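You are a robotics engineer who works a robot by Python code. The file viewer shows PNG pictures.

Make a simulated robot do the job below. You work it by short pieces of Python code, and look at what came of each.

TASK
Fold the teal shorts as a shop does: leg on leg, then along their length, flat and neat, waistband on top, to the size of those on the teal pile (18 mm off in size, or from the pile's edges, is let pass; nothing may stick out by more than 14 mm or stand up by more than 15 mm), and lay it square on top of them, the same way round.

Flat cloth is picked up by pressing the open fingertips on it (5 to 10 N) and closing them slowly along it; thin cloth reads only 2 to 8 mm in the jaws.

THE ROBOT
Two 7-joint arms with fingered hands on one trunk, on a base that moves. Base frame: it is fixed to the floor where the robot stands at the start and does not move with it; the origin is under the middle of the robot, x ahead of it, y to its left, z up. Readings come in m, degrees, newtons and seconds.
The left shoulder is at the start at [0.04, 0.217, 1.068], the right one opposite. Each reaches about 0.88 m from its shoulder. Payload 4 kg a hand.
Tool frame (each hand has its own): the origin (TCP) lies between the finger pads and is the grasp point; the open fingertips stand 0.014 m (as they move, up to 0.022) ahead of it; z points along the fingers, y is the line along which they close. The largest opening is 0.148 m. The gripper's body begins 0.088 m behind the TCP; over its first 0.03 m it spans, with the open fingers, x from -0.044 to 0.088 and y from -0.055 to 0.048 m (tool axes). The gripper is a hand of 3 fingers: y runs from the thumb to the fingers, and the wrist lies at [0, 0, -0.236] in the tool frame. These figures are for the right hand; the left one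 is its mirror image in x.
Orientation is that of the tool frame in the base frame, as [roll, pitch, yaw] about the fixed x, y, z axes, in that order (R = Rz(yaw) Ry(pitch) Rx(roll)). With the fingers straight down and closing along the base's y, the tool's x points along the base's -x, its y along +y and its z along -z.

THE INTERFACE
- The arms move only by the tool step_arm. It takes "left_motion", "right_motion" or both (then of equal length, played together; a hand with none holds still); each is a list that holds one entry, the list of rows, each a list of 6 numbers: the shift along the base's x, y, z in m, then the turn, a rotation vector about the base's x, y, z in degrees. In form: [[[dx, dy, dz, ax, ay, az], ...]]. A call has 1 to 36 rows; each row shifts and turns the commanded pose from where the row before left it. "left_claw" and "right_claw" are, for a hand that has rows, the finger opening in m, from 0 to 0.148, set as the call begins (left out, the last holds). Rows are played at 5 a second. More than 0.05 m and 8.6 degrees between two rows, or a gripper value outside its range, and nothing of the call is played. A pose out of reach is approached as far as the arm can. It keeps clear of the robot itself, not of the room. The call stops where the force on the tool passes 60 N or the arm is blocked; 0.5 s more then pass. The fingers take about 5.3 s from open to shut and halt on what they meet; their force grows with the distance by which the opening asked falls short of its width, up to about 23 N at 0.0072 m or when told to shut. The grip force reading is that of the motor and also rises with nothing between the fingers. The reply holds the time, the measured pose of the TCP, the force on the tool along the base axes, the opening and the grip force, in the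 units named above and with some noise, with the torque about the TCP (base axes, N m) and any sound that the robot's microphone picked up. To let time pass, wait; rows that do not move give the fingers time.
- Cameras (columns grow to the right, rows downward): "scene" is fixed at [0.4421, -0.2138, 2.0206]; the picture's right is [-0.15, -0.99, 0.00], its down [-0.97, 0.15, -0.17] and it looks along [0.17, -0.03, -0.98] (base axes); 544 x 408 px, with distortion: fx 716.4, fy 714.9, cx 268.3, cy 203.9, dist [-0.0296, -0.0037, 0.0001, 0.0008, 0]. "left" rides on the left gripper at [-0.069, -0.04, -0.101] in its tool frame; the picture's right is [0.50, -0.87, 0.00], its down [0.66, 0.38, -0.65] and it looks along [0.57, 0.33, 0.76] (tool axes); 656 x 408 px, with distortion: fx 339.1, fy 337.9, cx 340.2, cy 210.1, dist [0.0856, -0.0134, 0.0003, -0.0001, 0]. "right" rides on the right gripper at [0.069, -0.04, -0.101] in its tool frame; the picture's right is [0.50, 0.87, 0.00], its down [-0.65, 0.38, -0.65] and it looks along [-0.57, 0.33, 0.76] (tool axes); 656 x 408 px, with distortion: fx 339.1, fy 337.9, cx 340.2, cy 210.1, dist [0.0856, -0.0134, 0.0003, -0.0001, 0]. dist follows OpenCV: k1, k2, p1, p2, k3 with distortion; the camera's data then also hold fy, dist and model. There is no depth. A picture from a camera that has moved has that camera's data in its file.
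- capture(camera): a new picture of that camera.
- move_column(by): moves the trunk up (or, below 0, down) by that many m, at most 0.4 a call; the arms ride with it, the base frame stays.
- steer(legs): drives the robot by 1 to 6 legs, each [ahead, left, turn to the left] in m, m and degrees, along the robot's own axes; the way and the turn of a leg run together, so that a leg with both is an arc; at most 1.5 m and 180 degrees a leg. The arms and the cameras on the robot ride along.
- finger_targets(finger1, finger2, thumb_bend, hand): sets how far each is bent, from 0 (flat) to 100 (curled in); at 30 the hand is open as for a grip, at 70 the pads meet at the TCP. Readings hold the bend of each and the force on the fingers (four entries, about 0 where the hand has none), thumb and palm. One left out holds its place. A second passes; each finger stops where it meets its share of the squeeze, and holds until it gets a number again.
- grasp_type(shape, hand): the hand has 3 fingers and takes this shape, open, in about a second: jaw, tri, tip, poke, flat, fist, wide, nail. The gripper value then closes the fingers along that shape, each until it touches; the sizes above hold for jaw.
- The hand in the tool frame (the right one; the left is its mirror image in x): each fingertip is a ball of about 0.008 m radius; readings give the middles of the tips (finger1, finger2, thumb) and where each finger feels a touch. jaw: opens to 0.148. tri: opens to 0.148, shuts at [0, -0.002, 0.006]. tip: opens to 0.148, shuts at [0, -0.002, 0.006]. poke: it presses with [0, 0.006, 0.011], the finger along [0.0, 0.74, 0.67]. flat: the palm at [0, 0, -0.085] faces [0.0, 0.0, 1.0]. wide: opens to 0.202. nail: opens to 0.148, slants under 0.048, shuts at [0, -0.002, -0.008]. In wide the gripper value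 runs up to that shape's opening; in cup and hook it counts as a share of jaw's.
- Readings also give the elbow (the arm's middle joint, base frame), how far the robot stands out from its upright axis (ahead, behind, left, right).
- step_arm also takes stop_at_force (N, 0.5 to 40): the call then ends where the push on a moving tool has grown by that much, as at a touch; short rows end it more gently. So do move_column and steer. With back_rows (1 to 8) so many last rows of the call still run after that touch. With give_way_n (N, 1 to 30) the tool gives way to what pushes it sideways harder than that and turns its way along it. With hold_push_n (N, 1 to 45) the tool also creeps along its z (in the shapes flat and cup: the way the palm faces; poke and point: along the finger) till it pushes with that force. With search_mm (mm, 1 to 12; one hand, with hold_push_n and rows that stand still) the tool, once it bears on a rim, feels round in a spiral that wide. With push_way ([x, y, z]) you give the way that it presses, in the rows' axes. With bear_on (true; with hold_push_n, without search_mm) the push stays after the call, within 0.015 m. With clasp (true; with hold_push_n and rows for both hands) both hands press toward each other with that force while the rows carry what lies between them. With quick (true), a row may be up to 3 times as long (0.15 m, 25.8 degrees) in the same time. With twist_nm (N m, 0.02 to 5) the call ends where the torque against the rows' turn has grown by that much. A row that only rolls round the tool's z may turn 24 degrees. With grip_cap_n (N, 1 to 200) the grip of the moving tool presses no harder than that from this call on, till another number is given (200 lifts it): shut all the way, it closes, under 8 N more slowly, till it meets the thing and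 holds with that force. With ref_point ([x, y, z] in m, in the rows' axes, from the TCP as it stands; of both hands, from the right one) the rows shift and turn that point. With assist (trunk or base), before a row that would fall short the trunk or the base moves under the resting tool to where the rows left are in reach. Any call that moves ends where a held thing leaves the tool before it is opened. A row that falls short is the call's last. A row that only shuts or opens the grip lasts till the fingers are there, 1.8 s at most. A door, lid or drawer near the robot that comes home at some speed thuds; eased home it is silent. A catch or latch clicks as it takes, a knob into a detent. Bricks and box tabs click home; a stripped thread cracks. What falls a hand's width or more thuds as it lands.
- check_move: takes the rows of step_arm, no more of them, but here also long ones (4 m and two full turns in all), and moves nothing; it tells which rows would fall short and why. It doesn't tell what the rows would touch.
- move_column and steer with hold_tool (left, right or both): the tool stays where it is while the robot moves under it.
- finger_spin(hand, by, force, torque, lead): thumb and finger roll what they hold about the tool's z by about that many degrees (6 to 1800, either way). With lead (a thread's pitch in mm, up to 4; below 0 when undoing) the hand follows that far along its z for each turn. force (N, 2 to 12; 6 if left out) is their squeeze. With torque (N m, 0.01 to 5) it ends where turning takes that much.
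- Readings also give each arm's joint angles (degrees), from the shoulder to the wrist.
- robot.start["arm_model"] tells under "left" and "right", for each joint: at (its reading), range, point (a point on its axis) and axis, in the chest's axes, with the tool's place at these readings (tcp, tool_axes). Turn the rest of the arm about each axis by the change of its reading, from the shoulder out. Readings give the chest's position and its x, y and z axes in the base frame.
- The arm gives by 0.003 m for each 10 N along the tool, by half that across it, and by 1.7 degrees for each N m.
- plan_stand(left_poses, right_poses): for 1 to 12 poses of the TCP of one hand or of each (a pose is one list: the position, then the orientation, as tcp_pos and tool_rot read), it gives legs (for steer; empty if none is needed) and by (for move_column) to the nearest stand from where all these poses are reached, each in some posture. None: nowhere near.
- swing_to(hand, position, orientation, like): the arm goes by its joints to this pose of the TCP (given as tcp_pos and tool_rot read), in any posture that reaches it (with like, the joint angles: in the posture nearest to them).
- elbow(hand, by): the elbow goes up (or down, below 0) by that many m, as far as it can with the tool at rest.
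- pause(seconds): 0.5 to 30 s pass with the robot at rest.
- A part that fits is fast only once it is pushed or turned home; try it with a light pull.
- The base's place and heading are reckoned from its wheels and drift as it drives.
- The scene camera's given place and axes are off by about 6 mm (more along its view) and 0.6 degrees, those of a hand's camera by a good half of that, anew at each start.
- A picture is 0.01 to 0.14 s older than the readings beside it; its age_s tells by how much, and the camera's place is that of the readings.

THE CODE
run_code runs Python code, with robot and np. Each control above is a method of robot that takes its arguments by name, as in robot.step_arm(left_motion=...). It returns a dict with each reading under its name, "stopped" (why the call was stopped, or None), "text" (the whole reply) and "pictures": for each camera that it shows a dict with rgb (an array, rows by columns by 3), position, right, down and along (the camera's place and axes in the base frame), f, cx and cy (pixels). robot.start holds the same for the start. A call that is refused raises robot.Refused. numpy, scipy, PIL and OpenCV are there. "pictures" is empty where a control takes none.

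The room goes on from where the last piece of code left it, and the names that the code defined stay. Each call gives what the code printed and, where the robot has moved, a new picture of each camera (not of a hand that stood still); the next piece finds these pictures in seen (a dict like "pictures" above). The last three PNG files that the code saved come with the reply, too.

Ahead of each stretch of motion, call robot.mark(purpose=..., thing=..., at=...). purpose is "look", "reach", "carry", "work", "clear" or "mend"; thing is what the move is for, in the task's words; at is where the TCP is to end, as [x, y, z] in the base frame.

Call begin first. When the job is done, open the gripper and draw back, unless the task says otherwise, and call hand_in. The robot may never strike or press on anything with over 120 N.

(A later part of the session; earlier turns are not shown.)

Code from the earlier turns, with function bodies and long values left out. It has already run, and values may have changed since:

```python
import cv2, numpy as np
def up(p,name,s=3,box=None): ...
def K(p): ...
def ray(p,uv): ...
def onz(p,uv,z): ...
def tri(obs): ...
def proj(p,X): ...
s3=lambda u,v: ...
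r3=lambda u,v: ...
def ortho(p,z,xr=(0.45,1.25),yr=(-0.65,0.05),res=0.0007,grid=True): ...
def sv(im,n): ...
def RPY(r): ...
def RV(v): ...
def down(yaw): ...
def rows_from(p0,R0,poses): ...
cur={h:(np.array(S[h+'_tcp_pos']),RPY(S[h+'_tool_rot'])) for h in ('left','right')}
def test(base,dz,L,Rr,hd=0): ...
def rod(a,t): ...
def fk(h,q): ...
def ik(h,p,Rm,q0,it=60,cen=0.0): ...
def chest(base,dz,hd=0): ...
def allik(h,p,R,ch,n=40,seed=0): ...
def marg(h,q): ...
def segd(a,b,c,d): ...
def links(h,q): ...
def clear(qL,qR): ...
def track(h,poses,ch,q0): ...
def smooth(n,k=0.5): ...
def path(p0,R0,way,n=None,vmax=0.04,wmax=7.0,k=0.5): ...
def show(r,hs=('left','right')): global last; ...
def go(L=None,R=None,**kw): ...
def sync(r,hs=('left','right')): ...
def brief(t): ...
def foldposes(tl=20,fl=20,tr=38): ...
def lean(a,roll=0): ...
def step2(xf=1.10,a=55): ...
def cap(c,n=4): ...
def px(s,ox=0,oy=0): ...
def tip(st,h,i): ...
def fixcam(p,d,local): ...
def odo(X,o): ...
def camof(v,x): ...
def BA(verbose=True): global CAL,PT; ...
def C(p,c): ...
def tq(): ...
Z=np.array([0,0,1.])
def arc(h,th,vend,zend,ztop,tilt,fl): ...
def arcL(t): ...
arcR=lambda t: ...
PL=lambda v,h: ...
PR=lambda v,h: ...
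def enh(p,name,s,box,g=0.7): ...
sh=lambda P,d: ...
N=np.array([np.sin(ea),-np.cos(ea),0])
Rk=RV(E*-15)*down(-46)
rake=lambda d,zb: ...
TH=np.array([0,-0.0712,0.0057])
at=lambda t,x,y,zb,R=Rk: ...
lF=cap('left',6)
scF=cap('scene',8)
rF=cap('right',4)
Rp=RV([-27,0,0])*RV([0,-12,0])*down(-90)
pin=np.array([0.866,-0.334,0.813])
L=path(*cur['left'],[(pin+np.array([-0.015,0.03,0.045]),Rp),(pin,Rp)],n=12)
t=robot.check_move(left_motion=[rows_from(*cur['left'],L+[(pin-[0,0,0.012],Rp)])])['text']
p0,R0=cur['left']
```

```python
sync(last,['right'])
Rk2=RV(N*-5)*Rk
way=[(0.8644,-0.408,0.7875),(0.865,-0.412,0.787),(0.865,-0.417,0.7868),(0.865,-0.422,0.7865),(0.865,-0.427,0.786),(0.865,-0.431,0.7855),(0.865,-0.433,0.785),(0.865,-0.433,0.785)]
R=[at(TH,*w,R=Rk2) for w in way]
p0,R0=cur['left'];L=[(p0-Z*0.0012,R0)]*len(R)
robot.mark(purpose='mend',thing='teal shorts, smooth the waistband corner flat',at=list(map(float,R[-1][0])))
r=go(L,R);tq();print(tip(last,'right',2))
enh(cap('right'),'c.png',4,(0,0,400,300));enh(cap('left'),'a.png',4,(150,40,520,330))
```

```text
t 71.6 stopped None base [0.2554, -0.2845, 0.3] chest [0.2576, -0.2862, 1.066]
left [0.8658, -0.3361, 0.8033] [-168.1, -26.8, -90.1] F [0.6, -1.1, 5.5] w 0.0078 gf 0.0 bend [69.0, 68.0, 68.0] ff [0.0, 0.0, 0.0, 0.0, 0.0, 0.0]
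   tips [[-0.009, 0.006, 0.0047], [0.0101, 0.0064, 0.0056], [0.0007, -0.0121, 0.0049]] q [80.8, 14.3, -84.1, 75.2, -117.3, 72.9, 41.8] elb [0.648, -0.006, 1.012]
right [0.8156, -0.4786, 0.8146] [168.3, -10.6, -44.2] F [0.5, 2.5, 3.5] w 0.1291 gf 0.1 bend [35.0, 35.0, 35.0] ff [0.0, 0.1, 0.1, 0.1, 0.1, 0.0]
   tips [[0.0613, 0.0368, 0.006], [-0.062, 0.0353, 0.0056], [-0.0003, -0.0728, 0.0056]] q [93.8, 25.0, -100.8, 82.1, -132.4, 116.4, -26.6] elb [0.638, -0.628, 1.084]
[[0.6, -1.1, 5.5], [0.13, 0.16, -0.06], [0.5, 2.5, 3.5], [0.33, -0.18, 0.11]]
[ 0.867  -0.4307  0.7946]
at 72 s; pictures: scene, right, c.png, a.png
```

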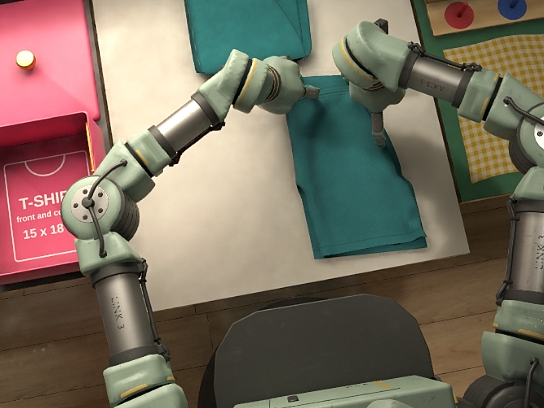

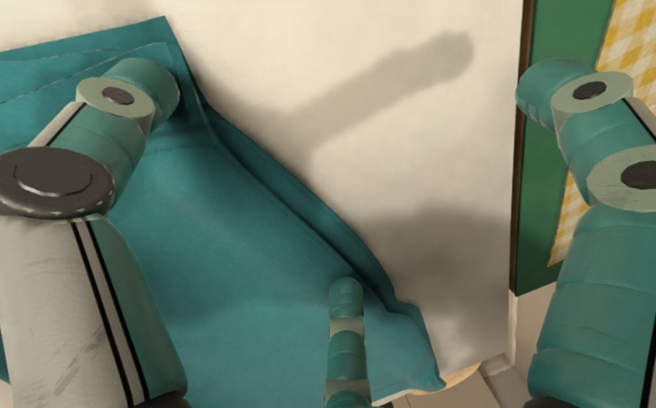

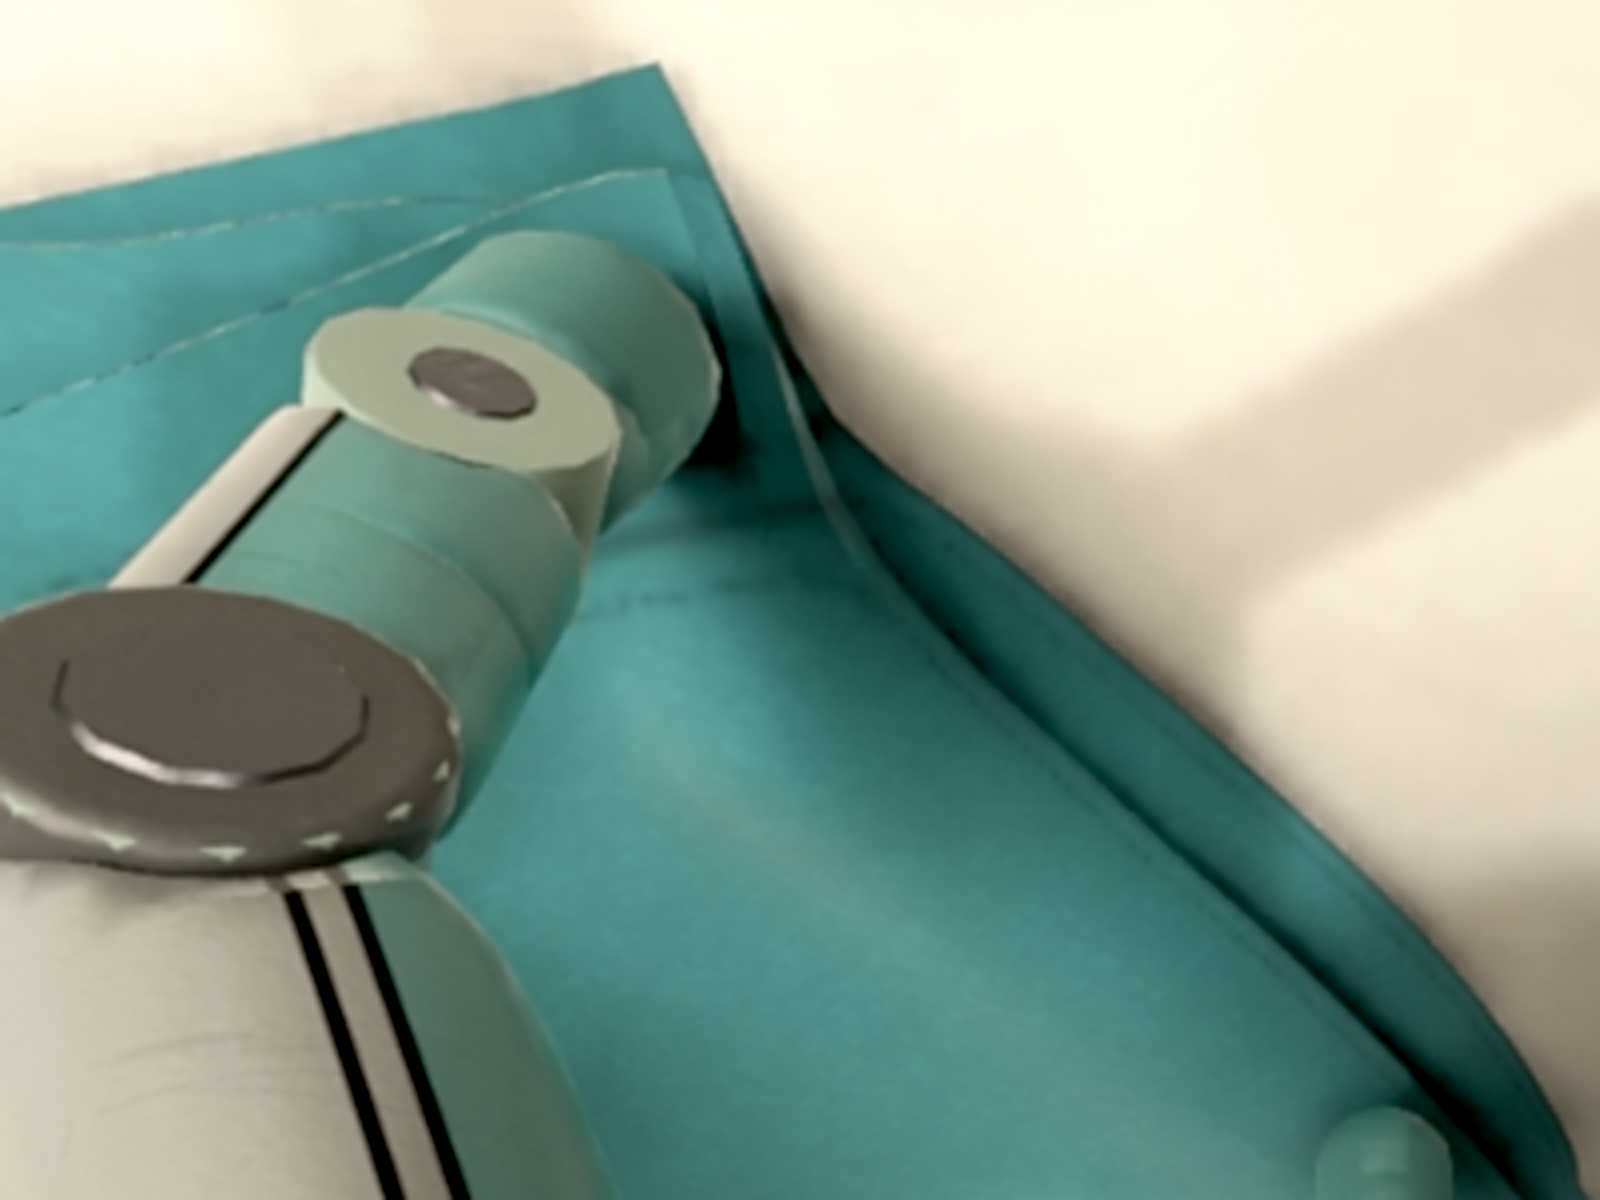

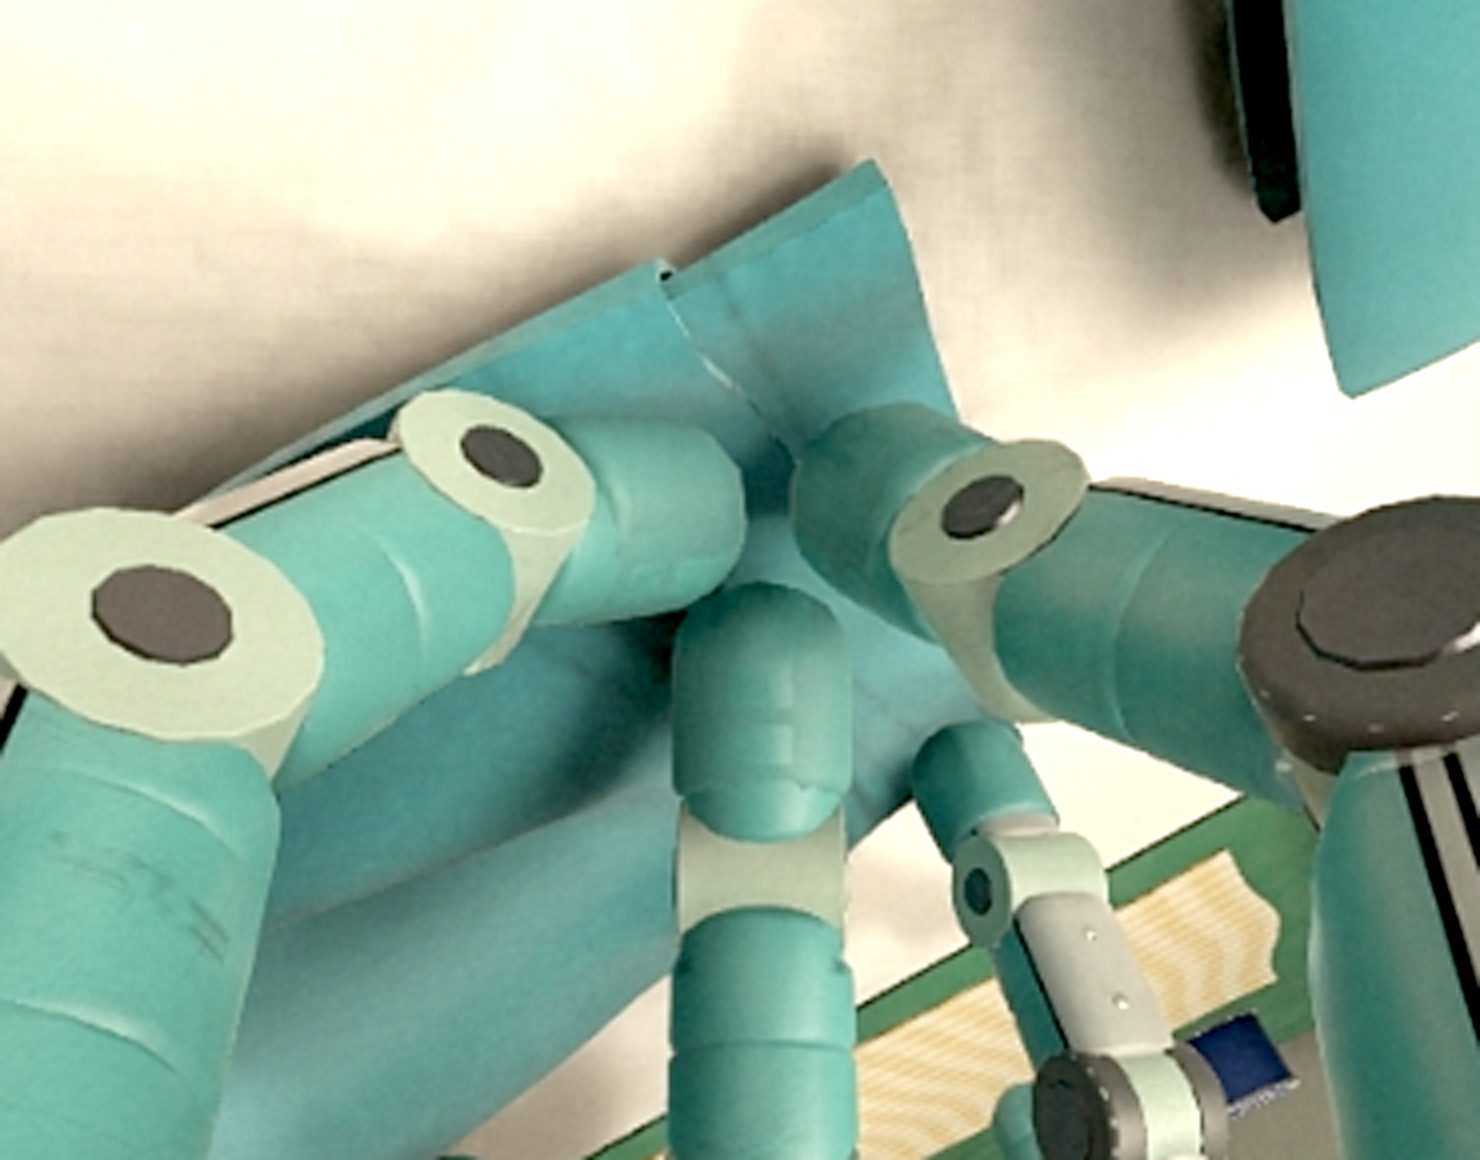

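```python
way=[(0.865,-0.436,0.785),(0.865,-0.439,0.785),(0.865,-0.440,0.785),(0.865,-0.441,0.789),(0.863,-0.444,0.800),(0.855,-0.448,0.818),(0.845,-0.452,0.832)]
R=[at(TH,*w,R=Rk2) for w in way]
robot.mark(purpose='mend',thing='teal shorts, smooth the waistband corner flat',at=list(map(float,R[-1][0])))
r=go(R=R);tq()
rG=cap('right');scG=cap('scene')
enh(rG,'c.png',3,(0,0,520,408));sv(ortho(C(rG,'right'),0.786,xr=(0.5,0.95),yr=(-0.6,-0.2),res=0.0004),'a.png');sv(ortho(C(scG,'scene'),0.787,xr=(0.5,0.95),yr=(-0.6,-0.2),res=0.0004),'b.png')
```

```text
t 74.0 stopped None base [0.2554, -0.2845, 0.3] chest [0.2576, -0.2867, 1.0665]
right [0.7949, -0.4987, 0.8592] [167.8, -10.6, -44.3] F [0.4, -0.5, -0.4] w 0.128 gf 0.0 bend [35.0, 35.0, 36.0] ff [0.1, 0.0, 0.0, 0.1, 0.1, 0.0]
   tips [[0.0613, 0.0368, 0.006], [-0.062, 0.0353, 0.0056], [-0.0003, -0.0722, 0.0058]] q [98.5, 29.3, -99.9, 88.6, -132.3, 122.4, -28.4] elb [0.625, -0.653, 1.112]
[[0.2, 0.0, 6.5], [0.13, 0.11, -0.04], [0.4, -0.5, -0.4], [0.1, 0.08, -0.03]]
at 74 s; pictures: scene, right, c.png, a.png, b.png
```

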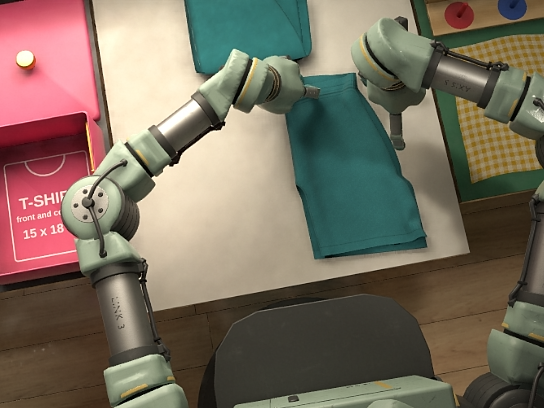

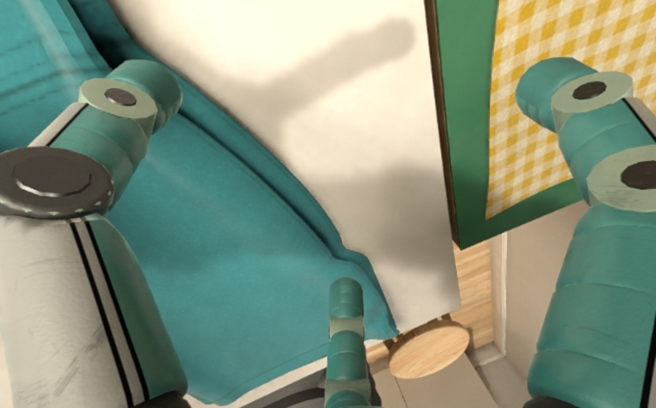

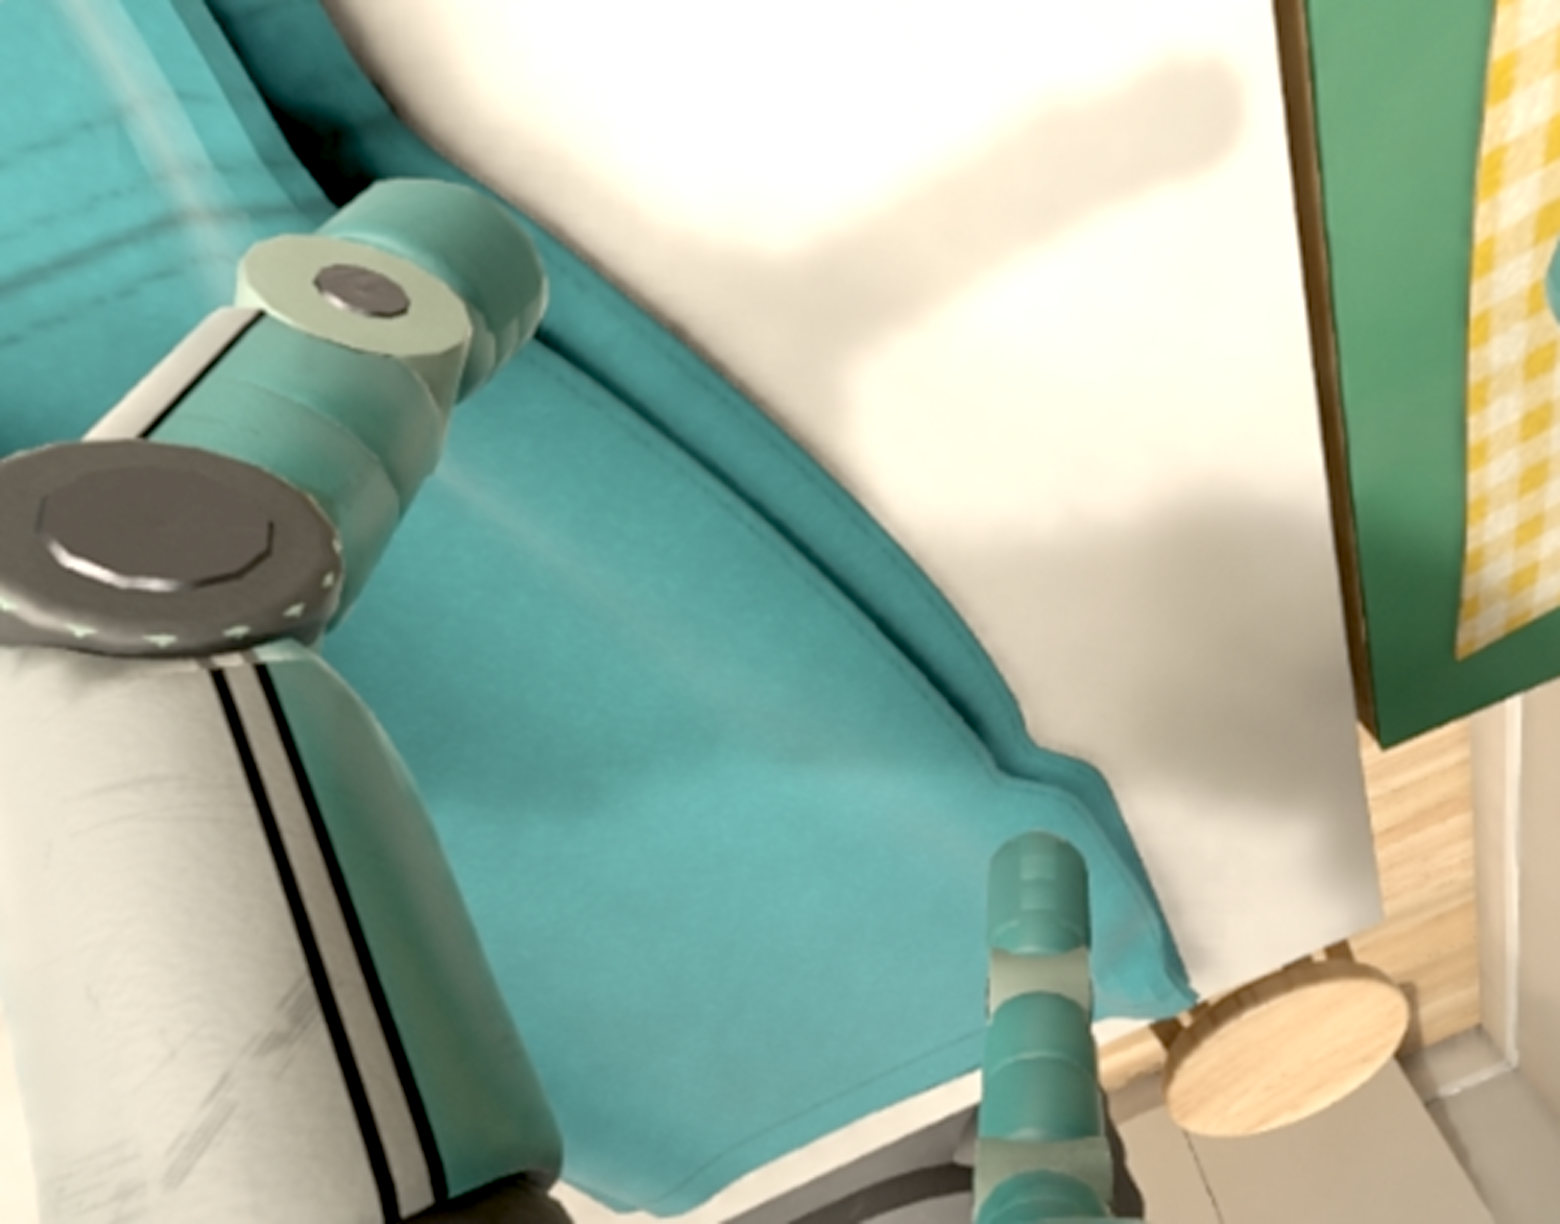

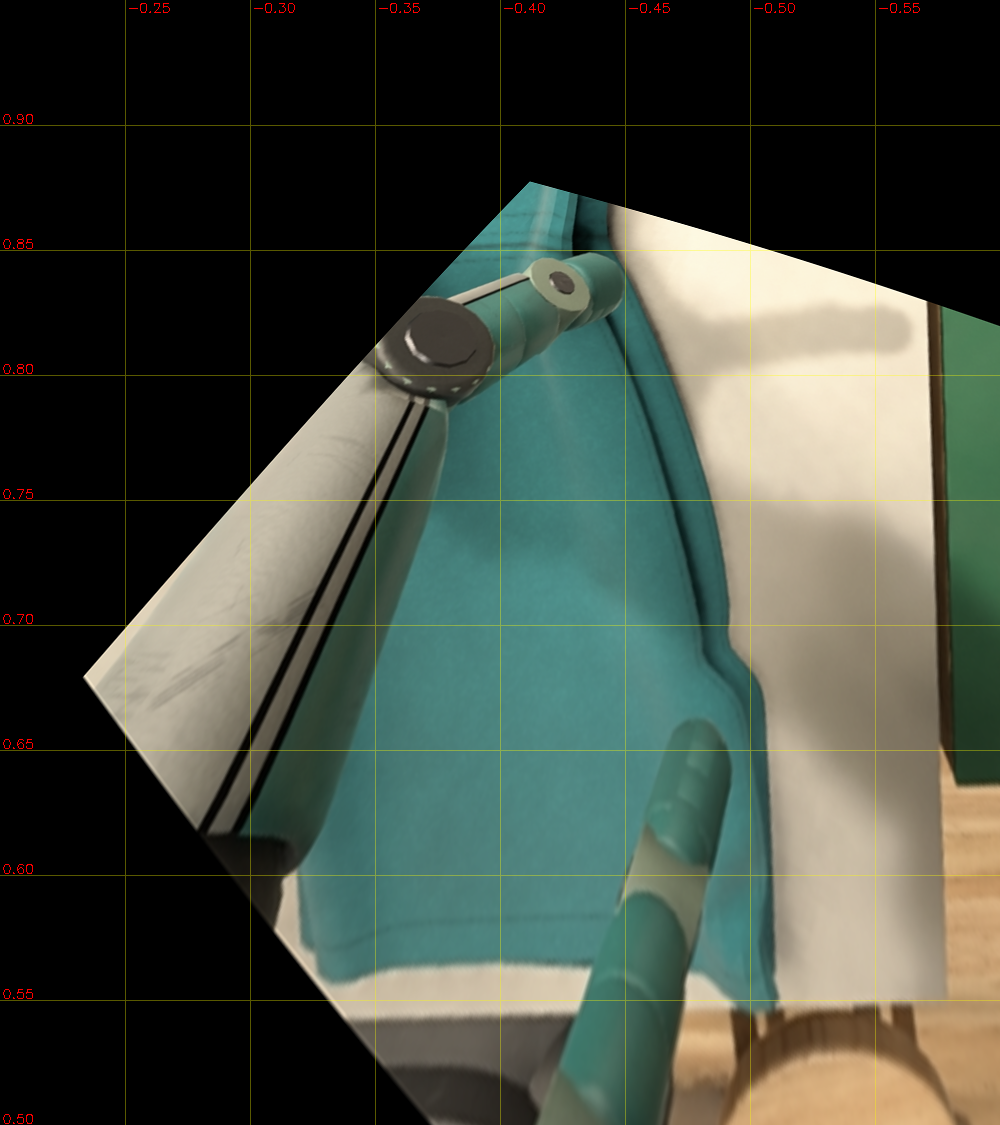

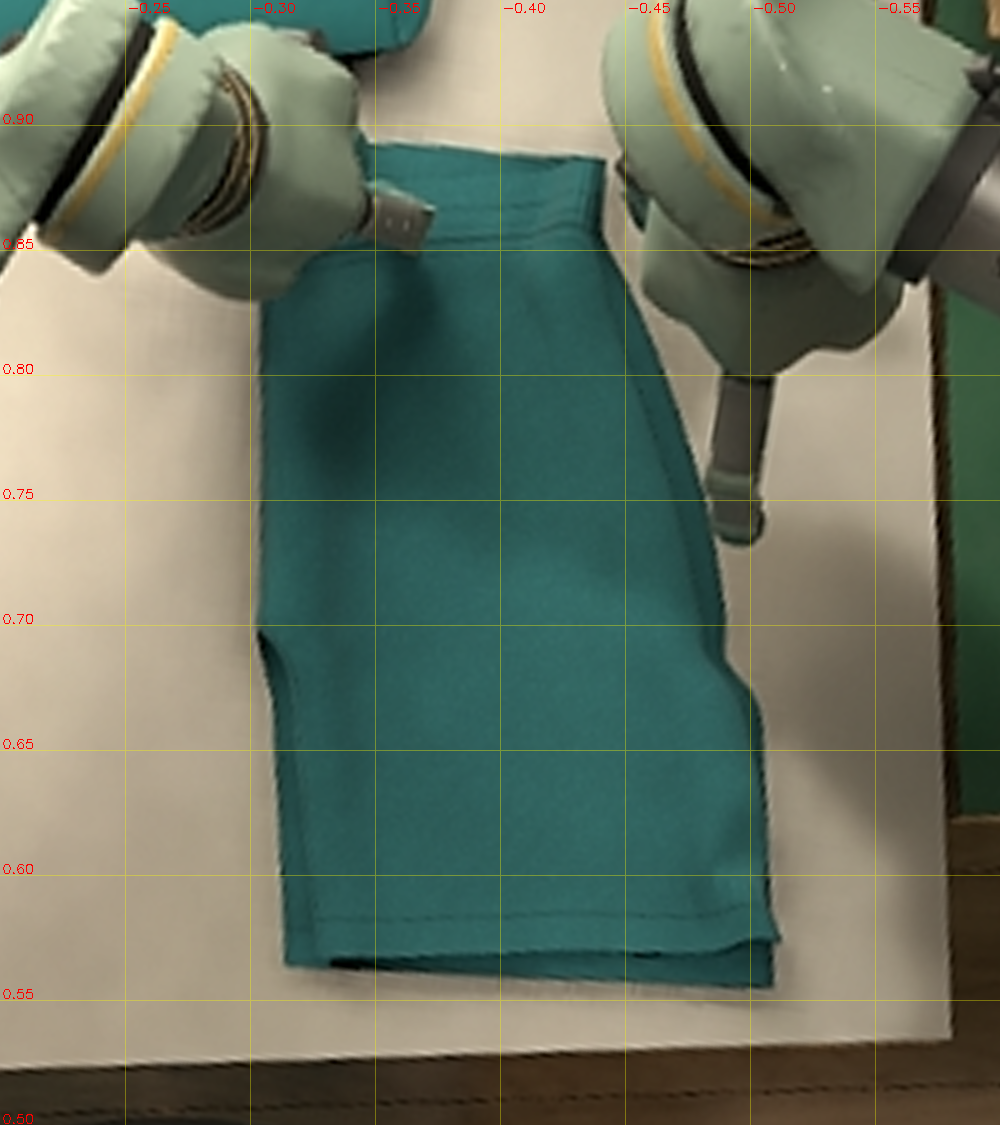

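```python
lG=cap('left',8);scG=cap('scene',12)
enh(lG,'a.png',7,(300,130,500,330));enh(scG,'b.png',14,(300,60,380,120));enh(rG,'c.png',8,(0,0,180,130))
print(C(lG,'left')['position'],C(rG,'right')['position'])
```

```text
[ 0.8816 -0.233   0.867 ] [ 0.8756 -0.4896  0.9612]
at 74 s; pictures: a.png, b.png, c.png
```

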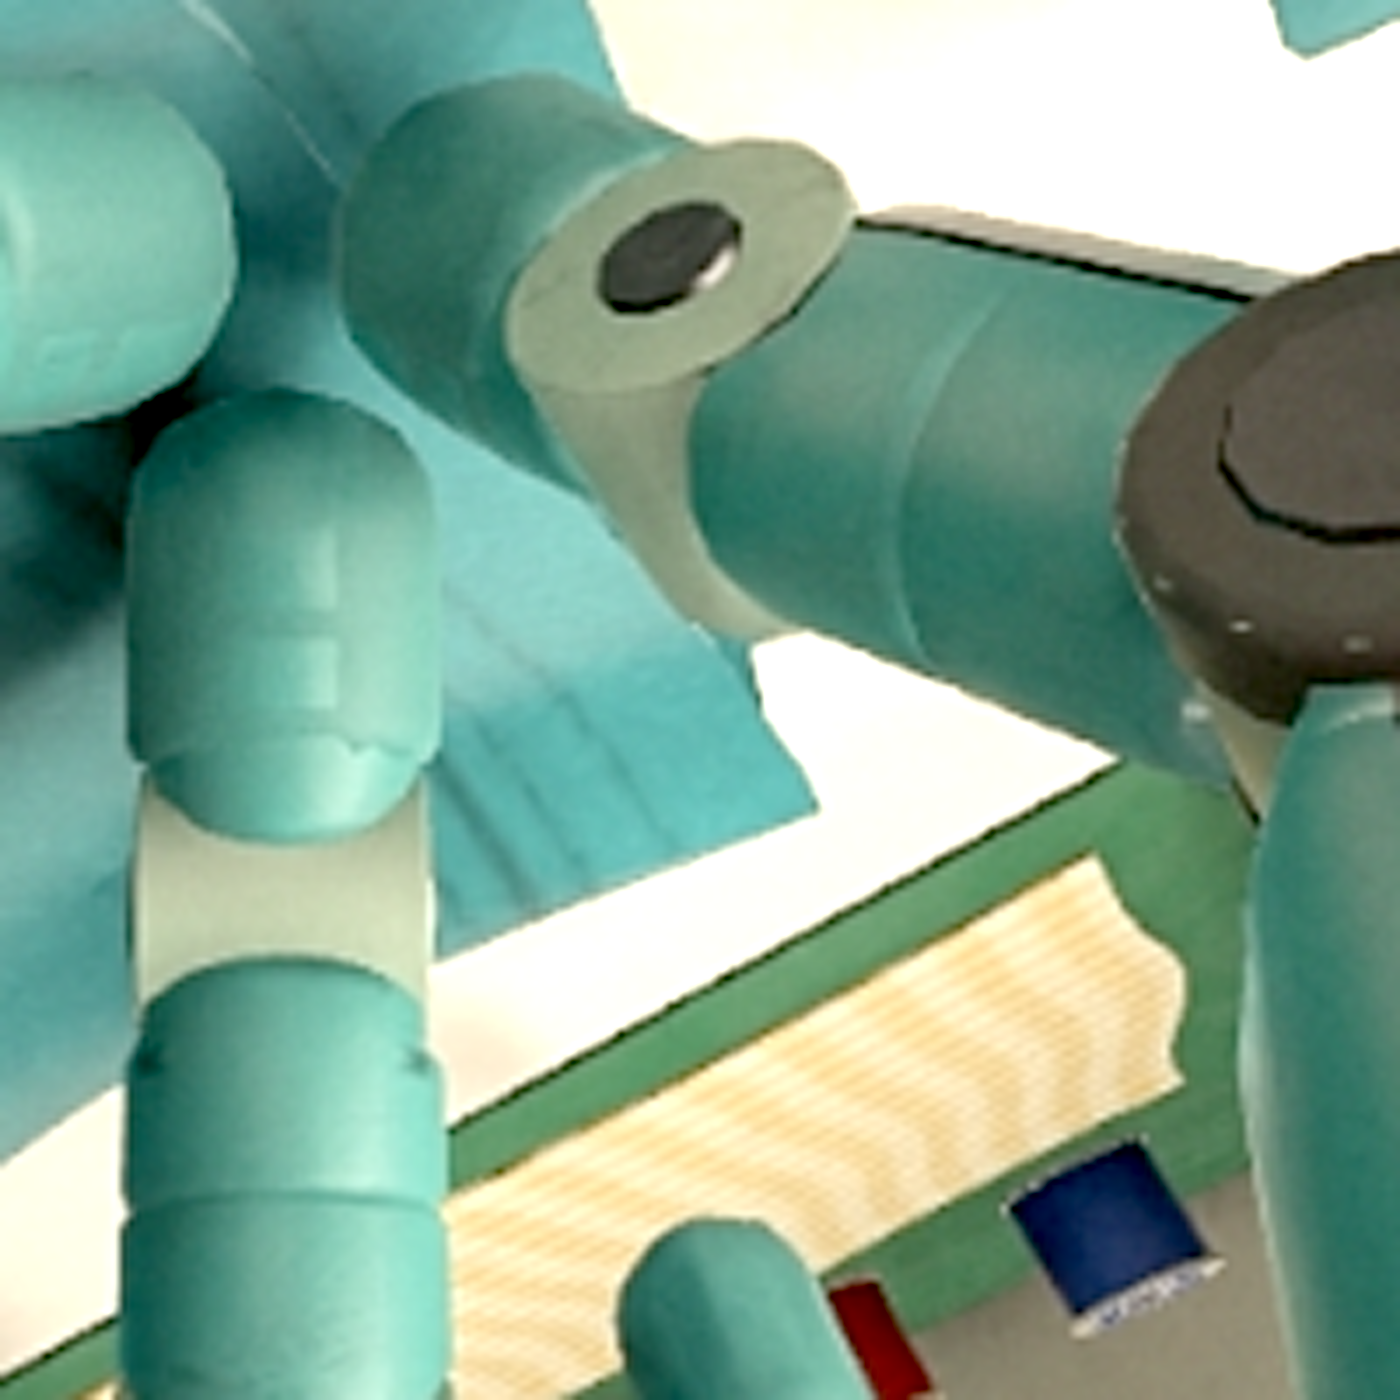

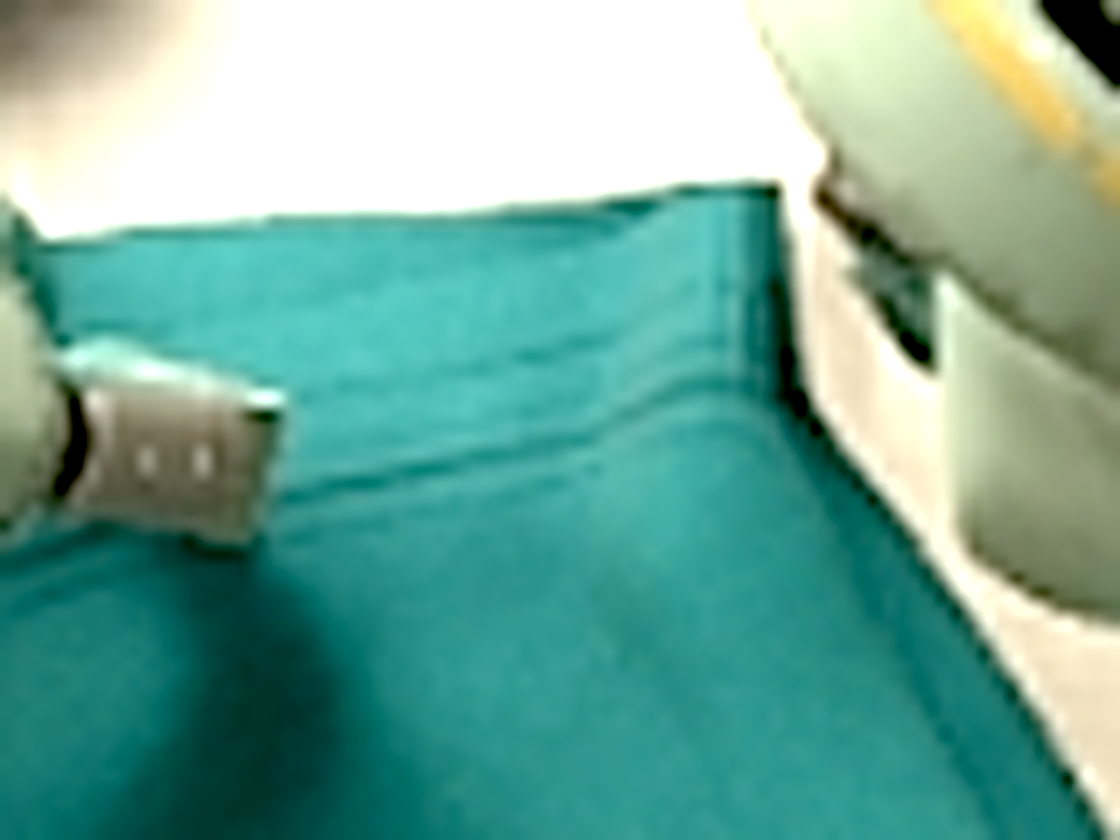

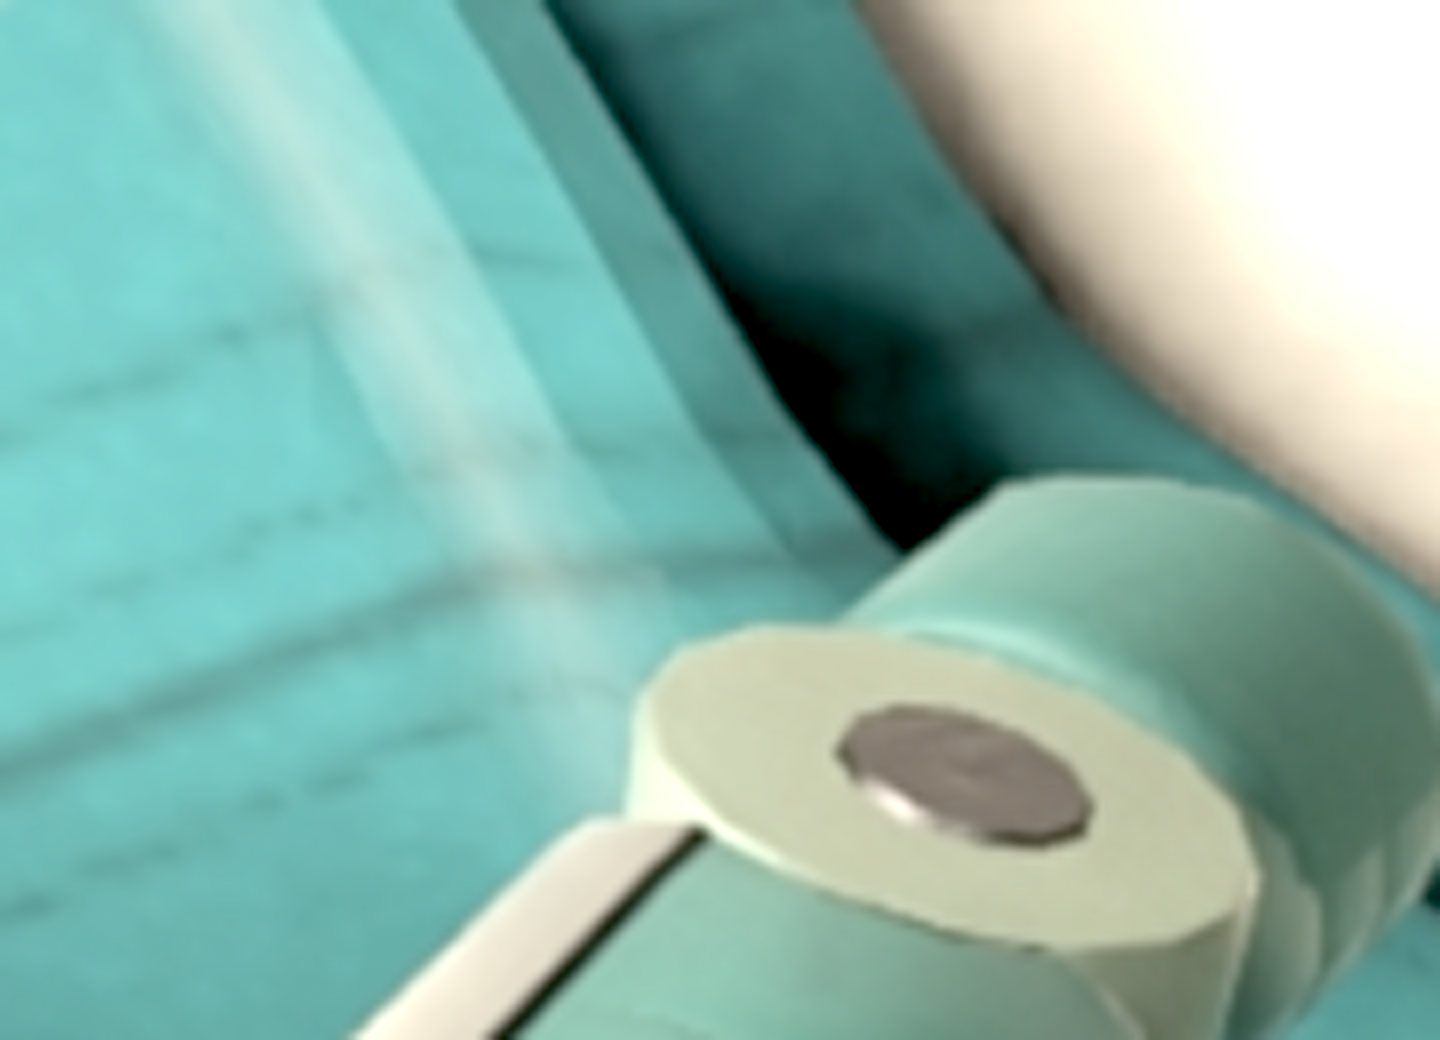

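```python
cl=C(lG,'left');cs=C(scG,'scene');cr=C(rG,'right')
l7=px(7,300,130);s14=px(14,300,60);r8b=px(8)
print('corner top',tri([(cl,l7(820,807)),(cs,s14(712,192))]))
print('seam top',tri([(cl,l7(545,918)),(cs,s14(720,385)),(cr,r8b(700,562))]))
print('seam base',tri([(cl,l7(445,775)),(cs,s14(598,435)),(cr,r8b(430,598))]))
```

```text
corner top (array([ 0.8774, -0.4292,  0.8089]), [0.0008, 0.0008])
seam top (array([ 0.8529, -0.4273,  0.8058]), [0.001, 0.0011, 0.001])
seam base (array([ 0.853 , -0.4123,  0.7957]), [0.0008, 0.0006, 0.001])
at 74 s; pictures: none, as the robot has not moved
```

```python
sync(last,['right'])
pL,RLc=np.array(last['left_tcp_pos']),RPY(last['left_tool_rot'])
cur['left']=(pL-Z*0.002,RLc)
Rc=RV([1.5,0,0])*down(-63)
pc=np.array([0.863,-0.388,0.80])
n=13
L=path(*cur['left'],[(pL+np.array([0,0.008,0.03]),RLc),([0.80,-0.23,0.88],RV([-18,0,0])*down(-92)),([0.745,-0.19,0.885],RV([-12,0,0])*down(-93))],n=n)
R=path(*cur['right'],[([0.82,-0.47,0.862],RV([-8,0,0])*down(-52)),(pc+np.array([0,0.008,0.05]),Rc)],n=n,k=0.9)
t=robot.check_move(left_motion=[rows_from(*cur['left'],L+[L[-1]])],right_motion=[rows_from(*cur['right'],R+[(pc,Rc)])])['text'];print(brief(t))
if 'every row' in t:
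    robot.mark(purpose='mend',thing='teal shorts, bend the waistband corner flat',at=list(map(float,pc)))
    r=go(L,R,right_claw=0.074)
    r=robot.finger_targets(finger2=68,thumb_bend=68,hand='right');show(r,['right']);tq()
    for i in range(3):print(tip(last,'right',i))
```

```text
every row is in reach
t 77.8 stopped None base [0.2554, -0.2845, 0.3] chest [0.2582, -0.2856, 1.0665]
left [0.7448, -0.1886, 0.8852] [-179.3, -12.1, -92.9] F [0.3, 1.0, 0.8] w 0.0078 gf 0.0 bend [67.0, 68.0, 68.0] ff [0.1, 0.0, 0.1, 0.0, 0.0, 0.0]
   tips [[-0.0111, 0.0066, 0.0062], [0.0101, 0.0064, 0.0056], [0.0007, -0.0121, 0.0049]] q [96.6, 33.3, -90.0, 102.2, -109.4, 97.1, 36.1] elb [0.61, 0.108, 1.104]
right [0.863, -0.3794, 0.8507] [-179.2, 1.4, -63.0] F [0.0, -0.4, 0.2] w 0.074 gf 0.0 bend [50.0, 50.0, 50.0] ff [0.0, 0.1, 0.0, 0.0, 0.1, 0.1]
   tips [[0.0387, 0.0213, 0.0057], [-0.0396, 0.0227, 0.0067], [0.0004, -0.0449, 0.0059]] q [90.4, 16.6, -86.1, 65.4, -127.5, 113.0, -14.9] elb [0.653, -0.576, 1.072]
t 78.9 stopped None base [0.2554, -0.2845, 0.3] chest [0.2582, -0.2856, 1.0665]
right [0.863, -0.3797, 0.8509] [-179.3, 1.4, -63.1] F [-0.1, -0.3, -0.1] w 0.037 gf 0.1 bend [50.0, 65.0, 68.0] ff [0.1, 0.0, 0.1, 0.0, 0.0, 0.0]
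   tips [[0.0387, 0.0213, 0.0057], [-0.0139, 0.0081, 0.0067], [-0.0004, -0.0118, 0.0055]] q [90.5, 16.7, -86.1, 65.4, -127.5, 113.0, -15.0] elb [0.653, -0.576, 1.072]
[[0.3, 0.8, 0.7], [-0.07, 0.03, -0.02], [-0.1, -0.3, -0.1], [0.07, -0.02, 0.0]]
[ 0.8615 -0.4237  0.844 ]
[ 0.8495 -0.3708  0.8444]
[ 0.8733 -0.3739  0.8456]
at 79 s; pictures: scene, right, left
```

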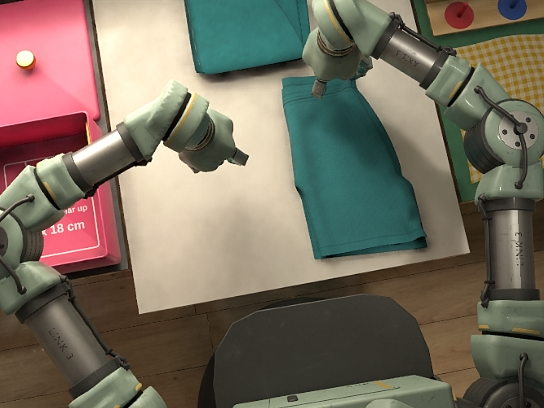

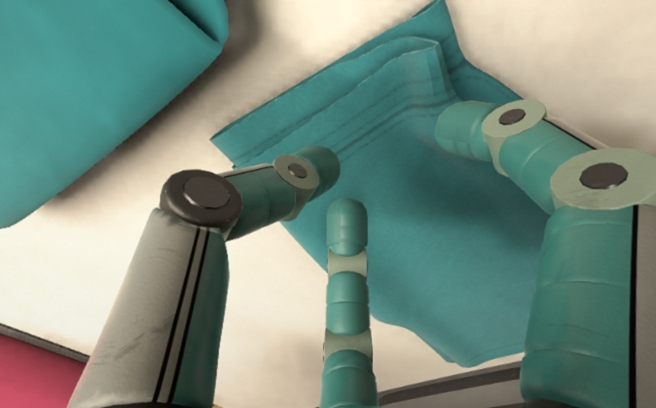

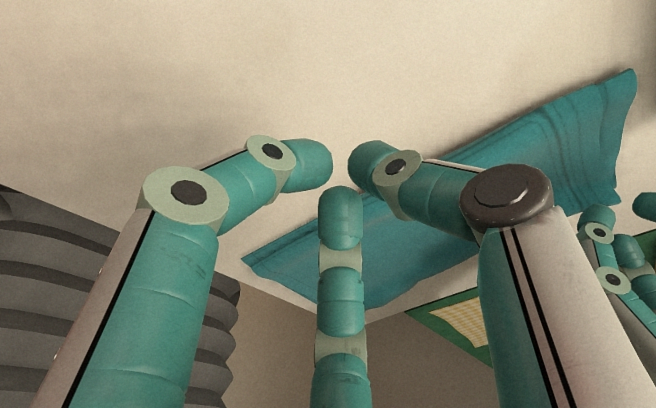

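```python
lH=cap('left',8);rH=cap('right',6);scH=cap('scene',8)
enh(lH,'a.png',7,(470,50,656,250));enh(rH,'c.png',6,(280,0,520,180));sv(ortho(C(rH,'right'),0.786,xr=(0.78,0.93),yr=(-0.48,-0.28),res=0.0002),'b.png')
```

```text
at 79 s; pictures: a.png, c.png, b.png
```

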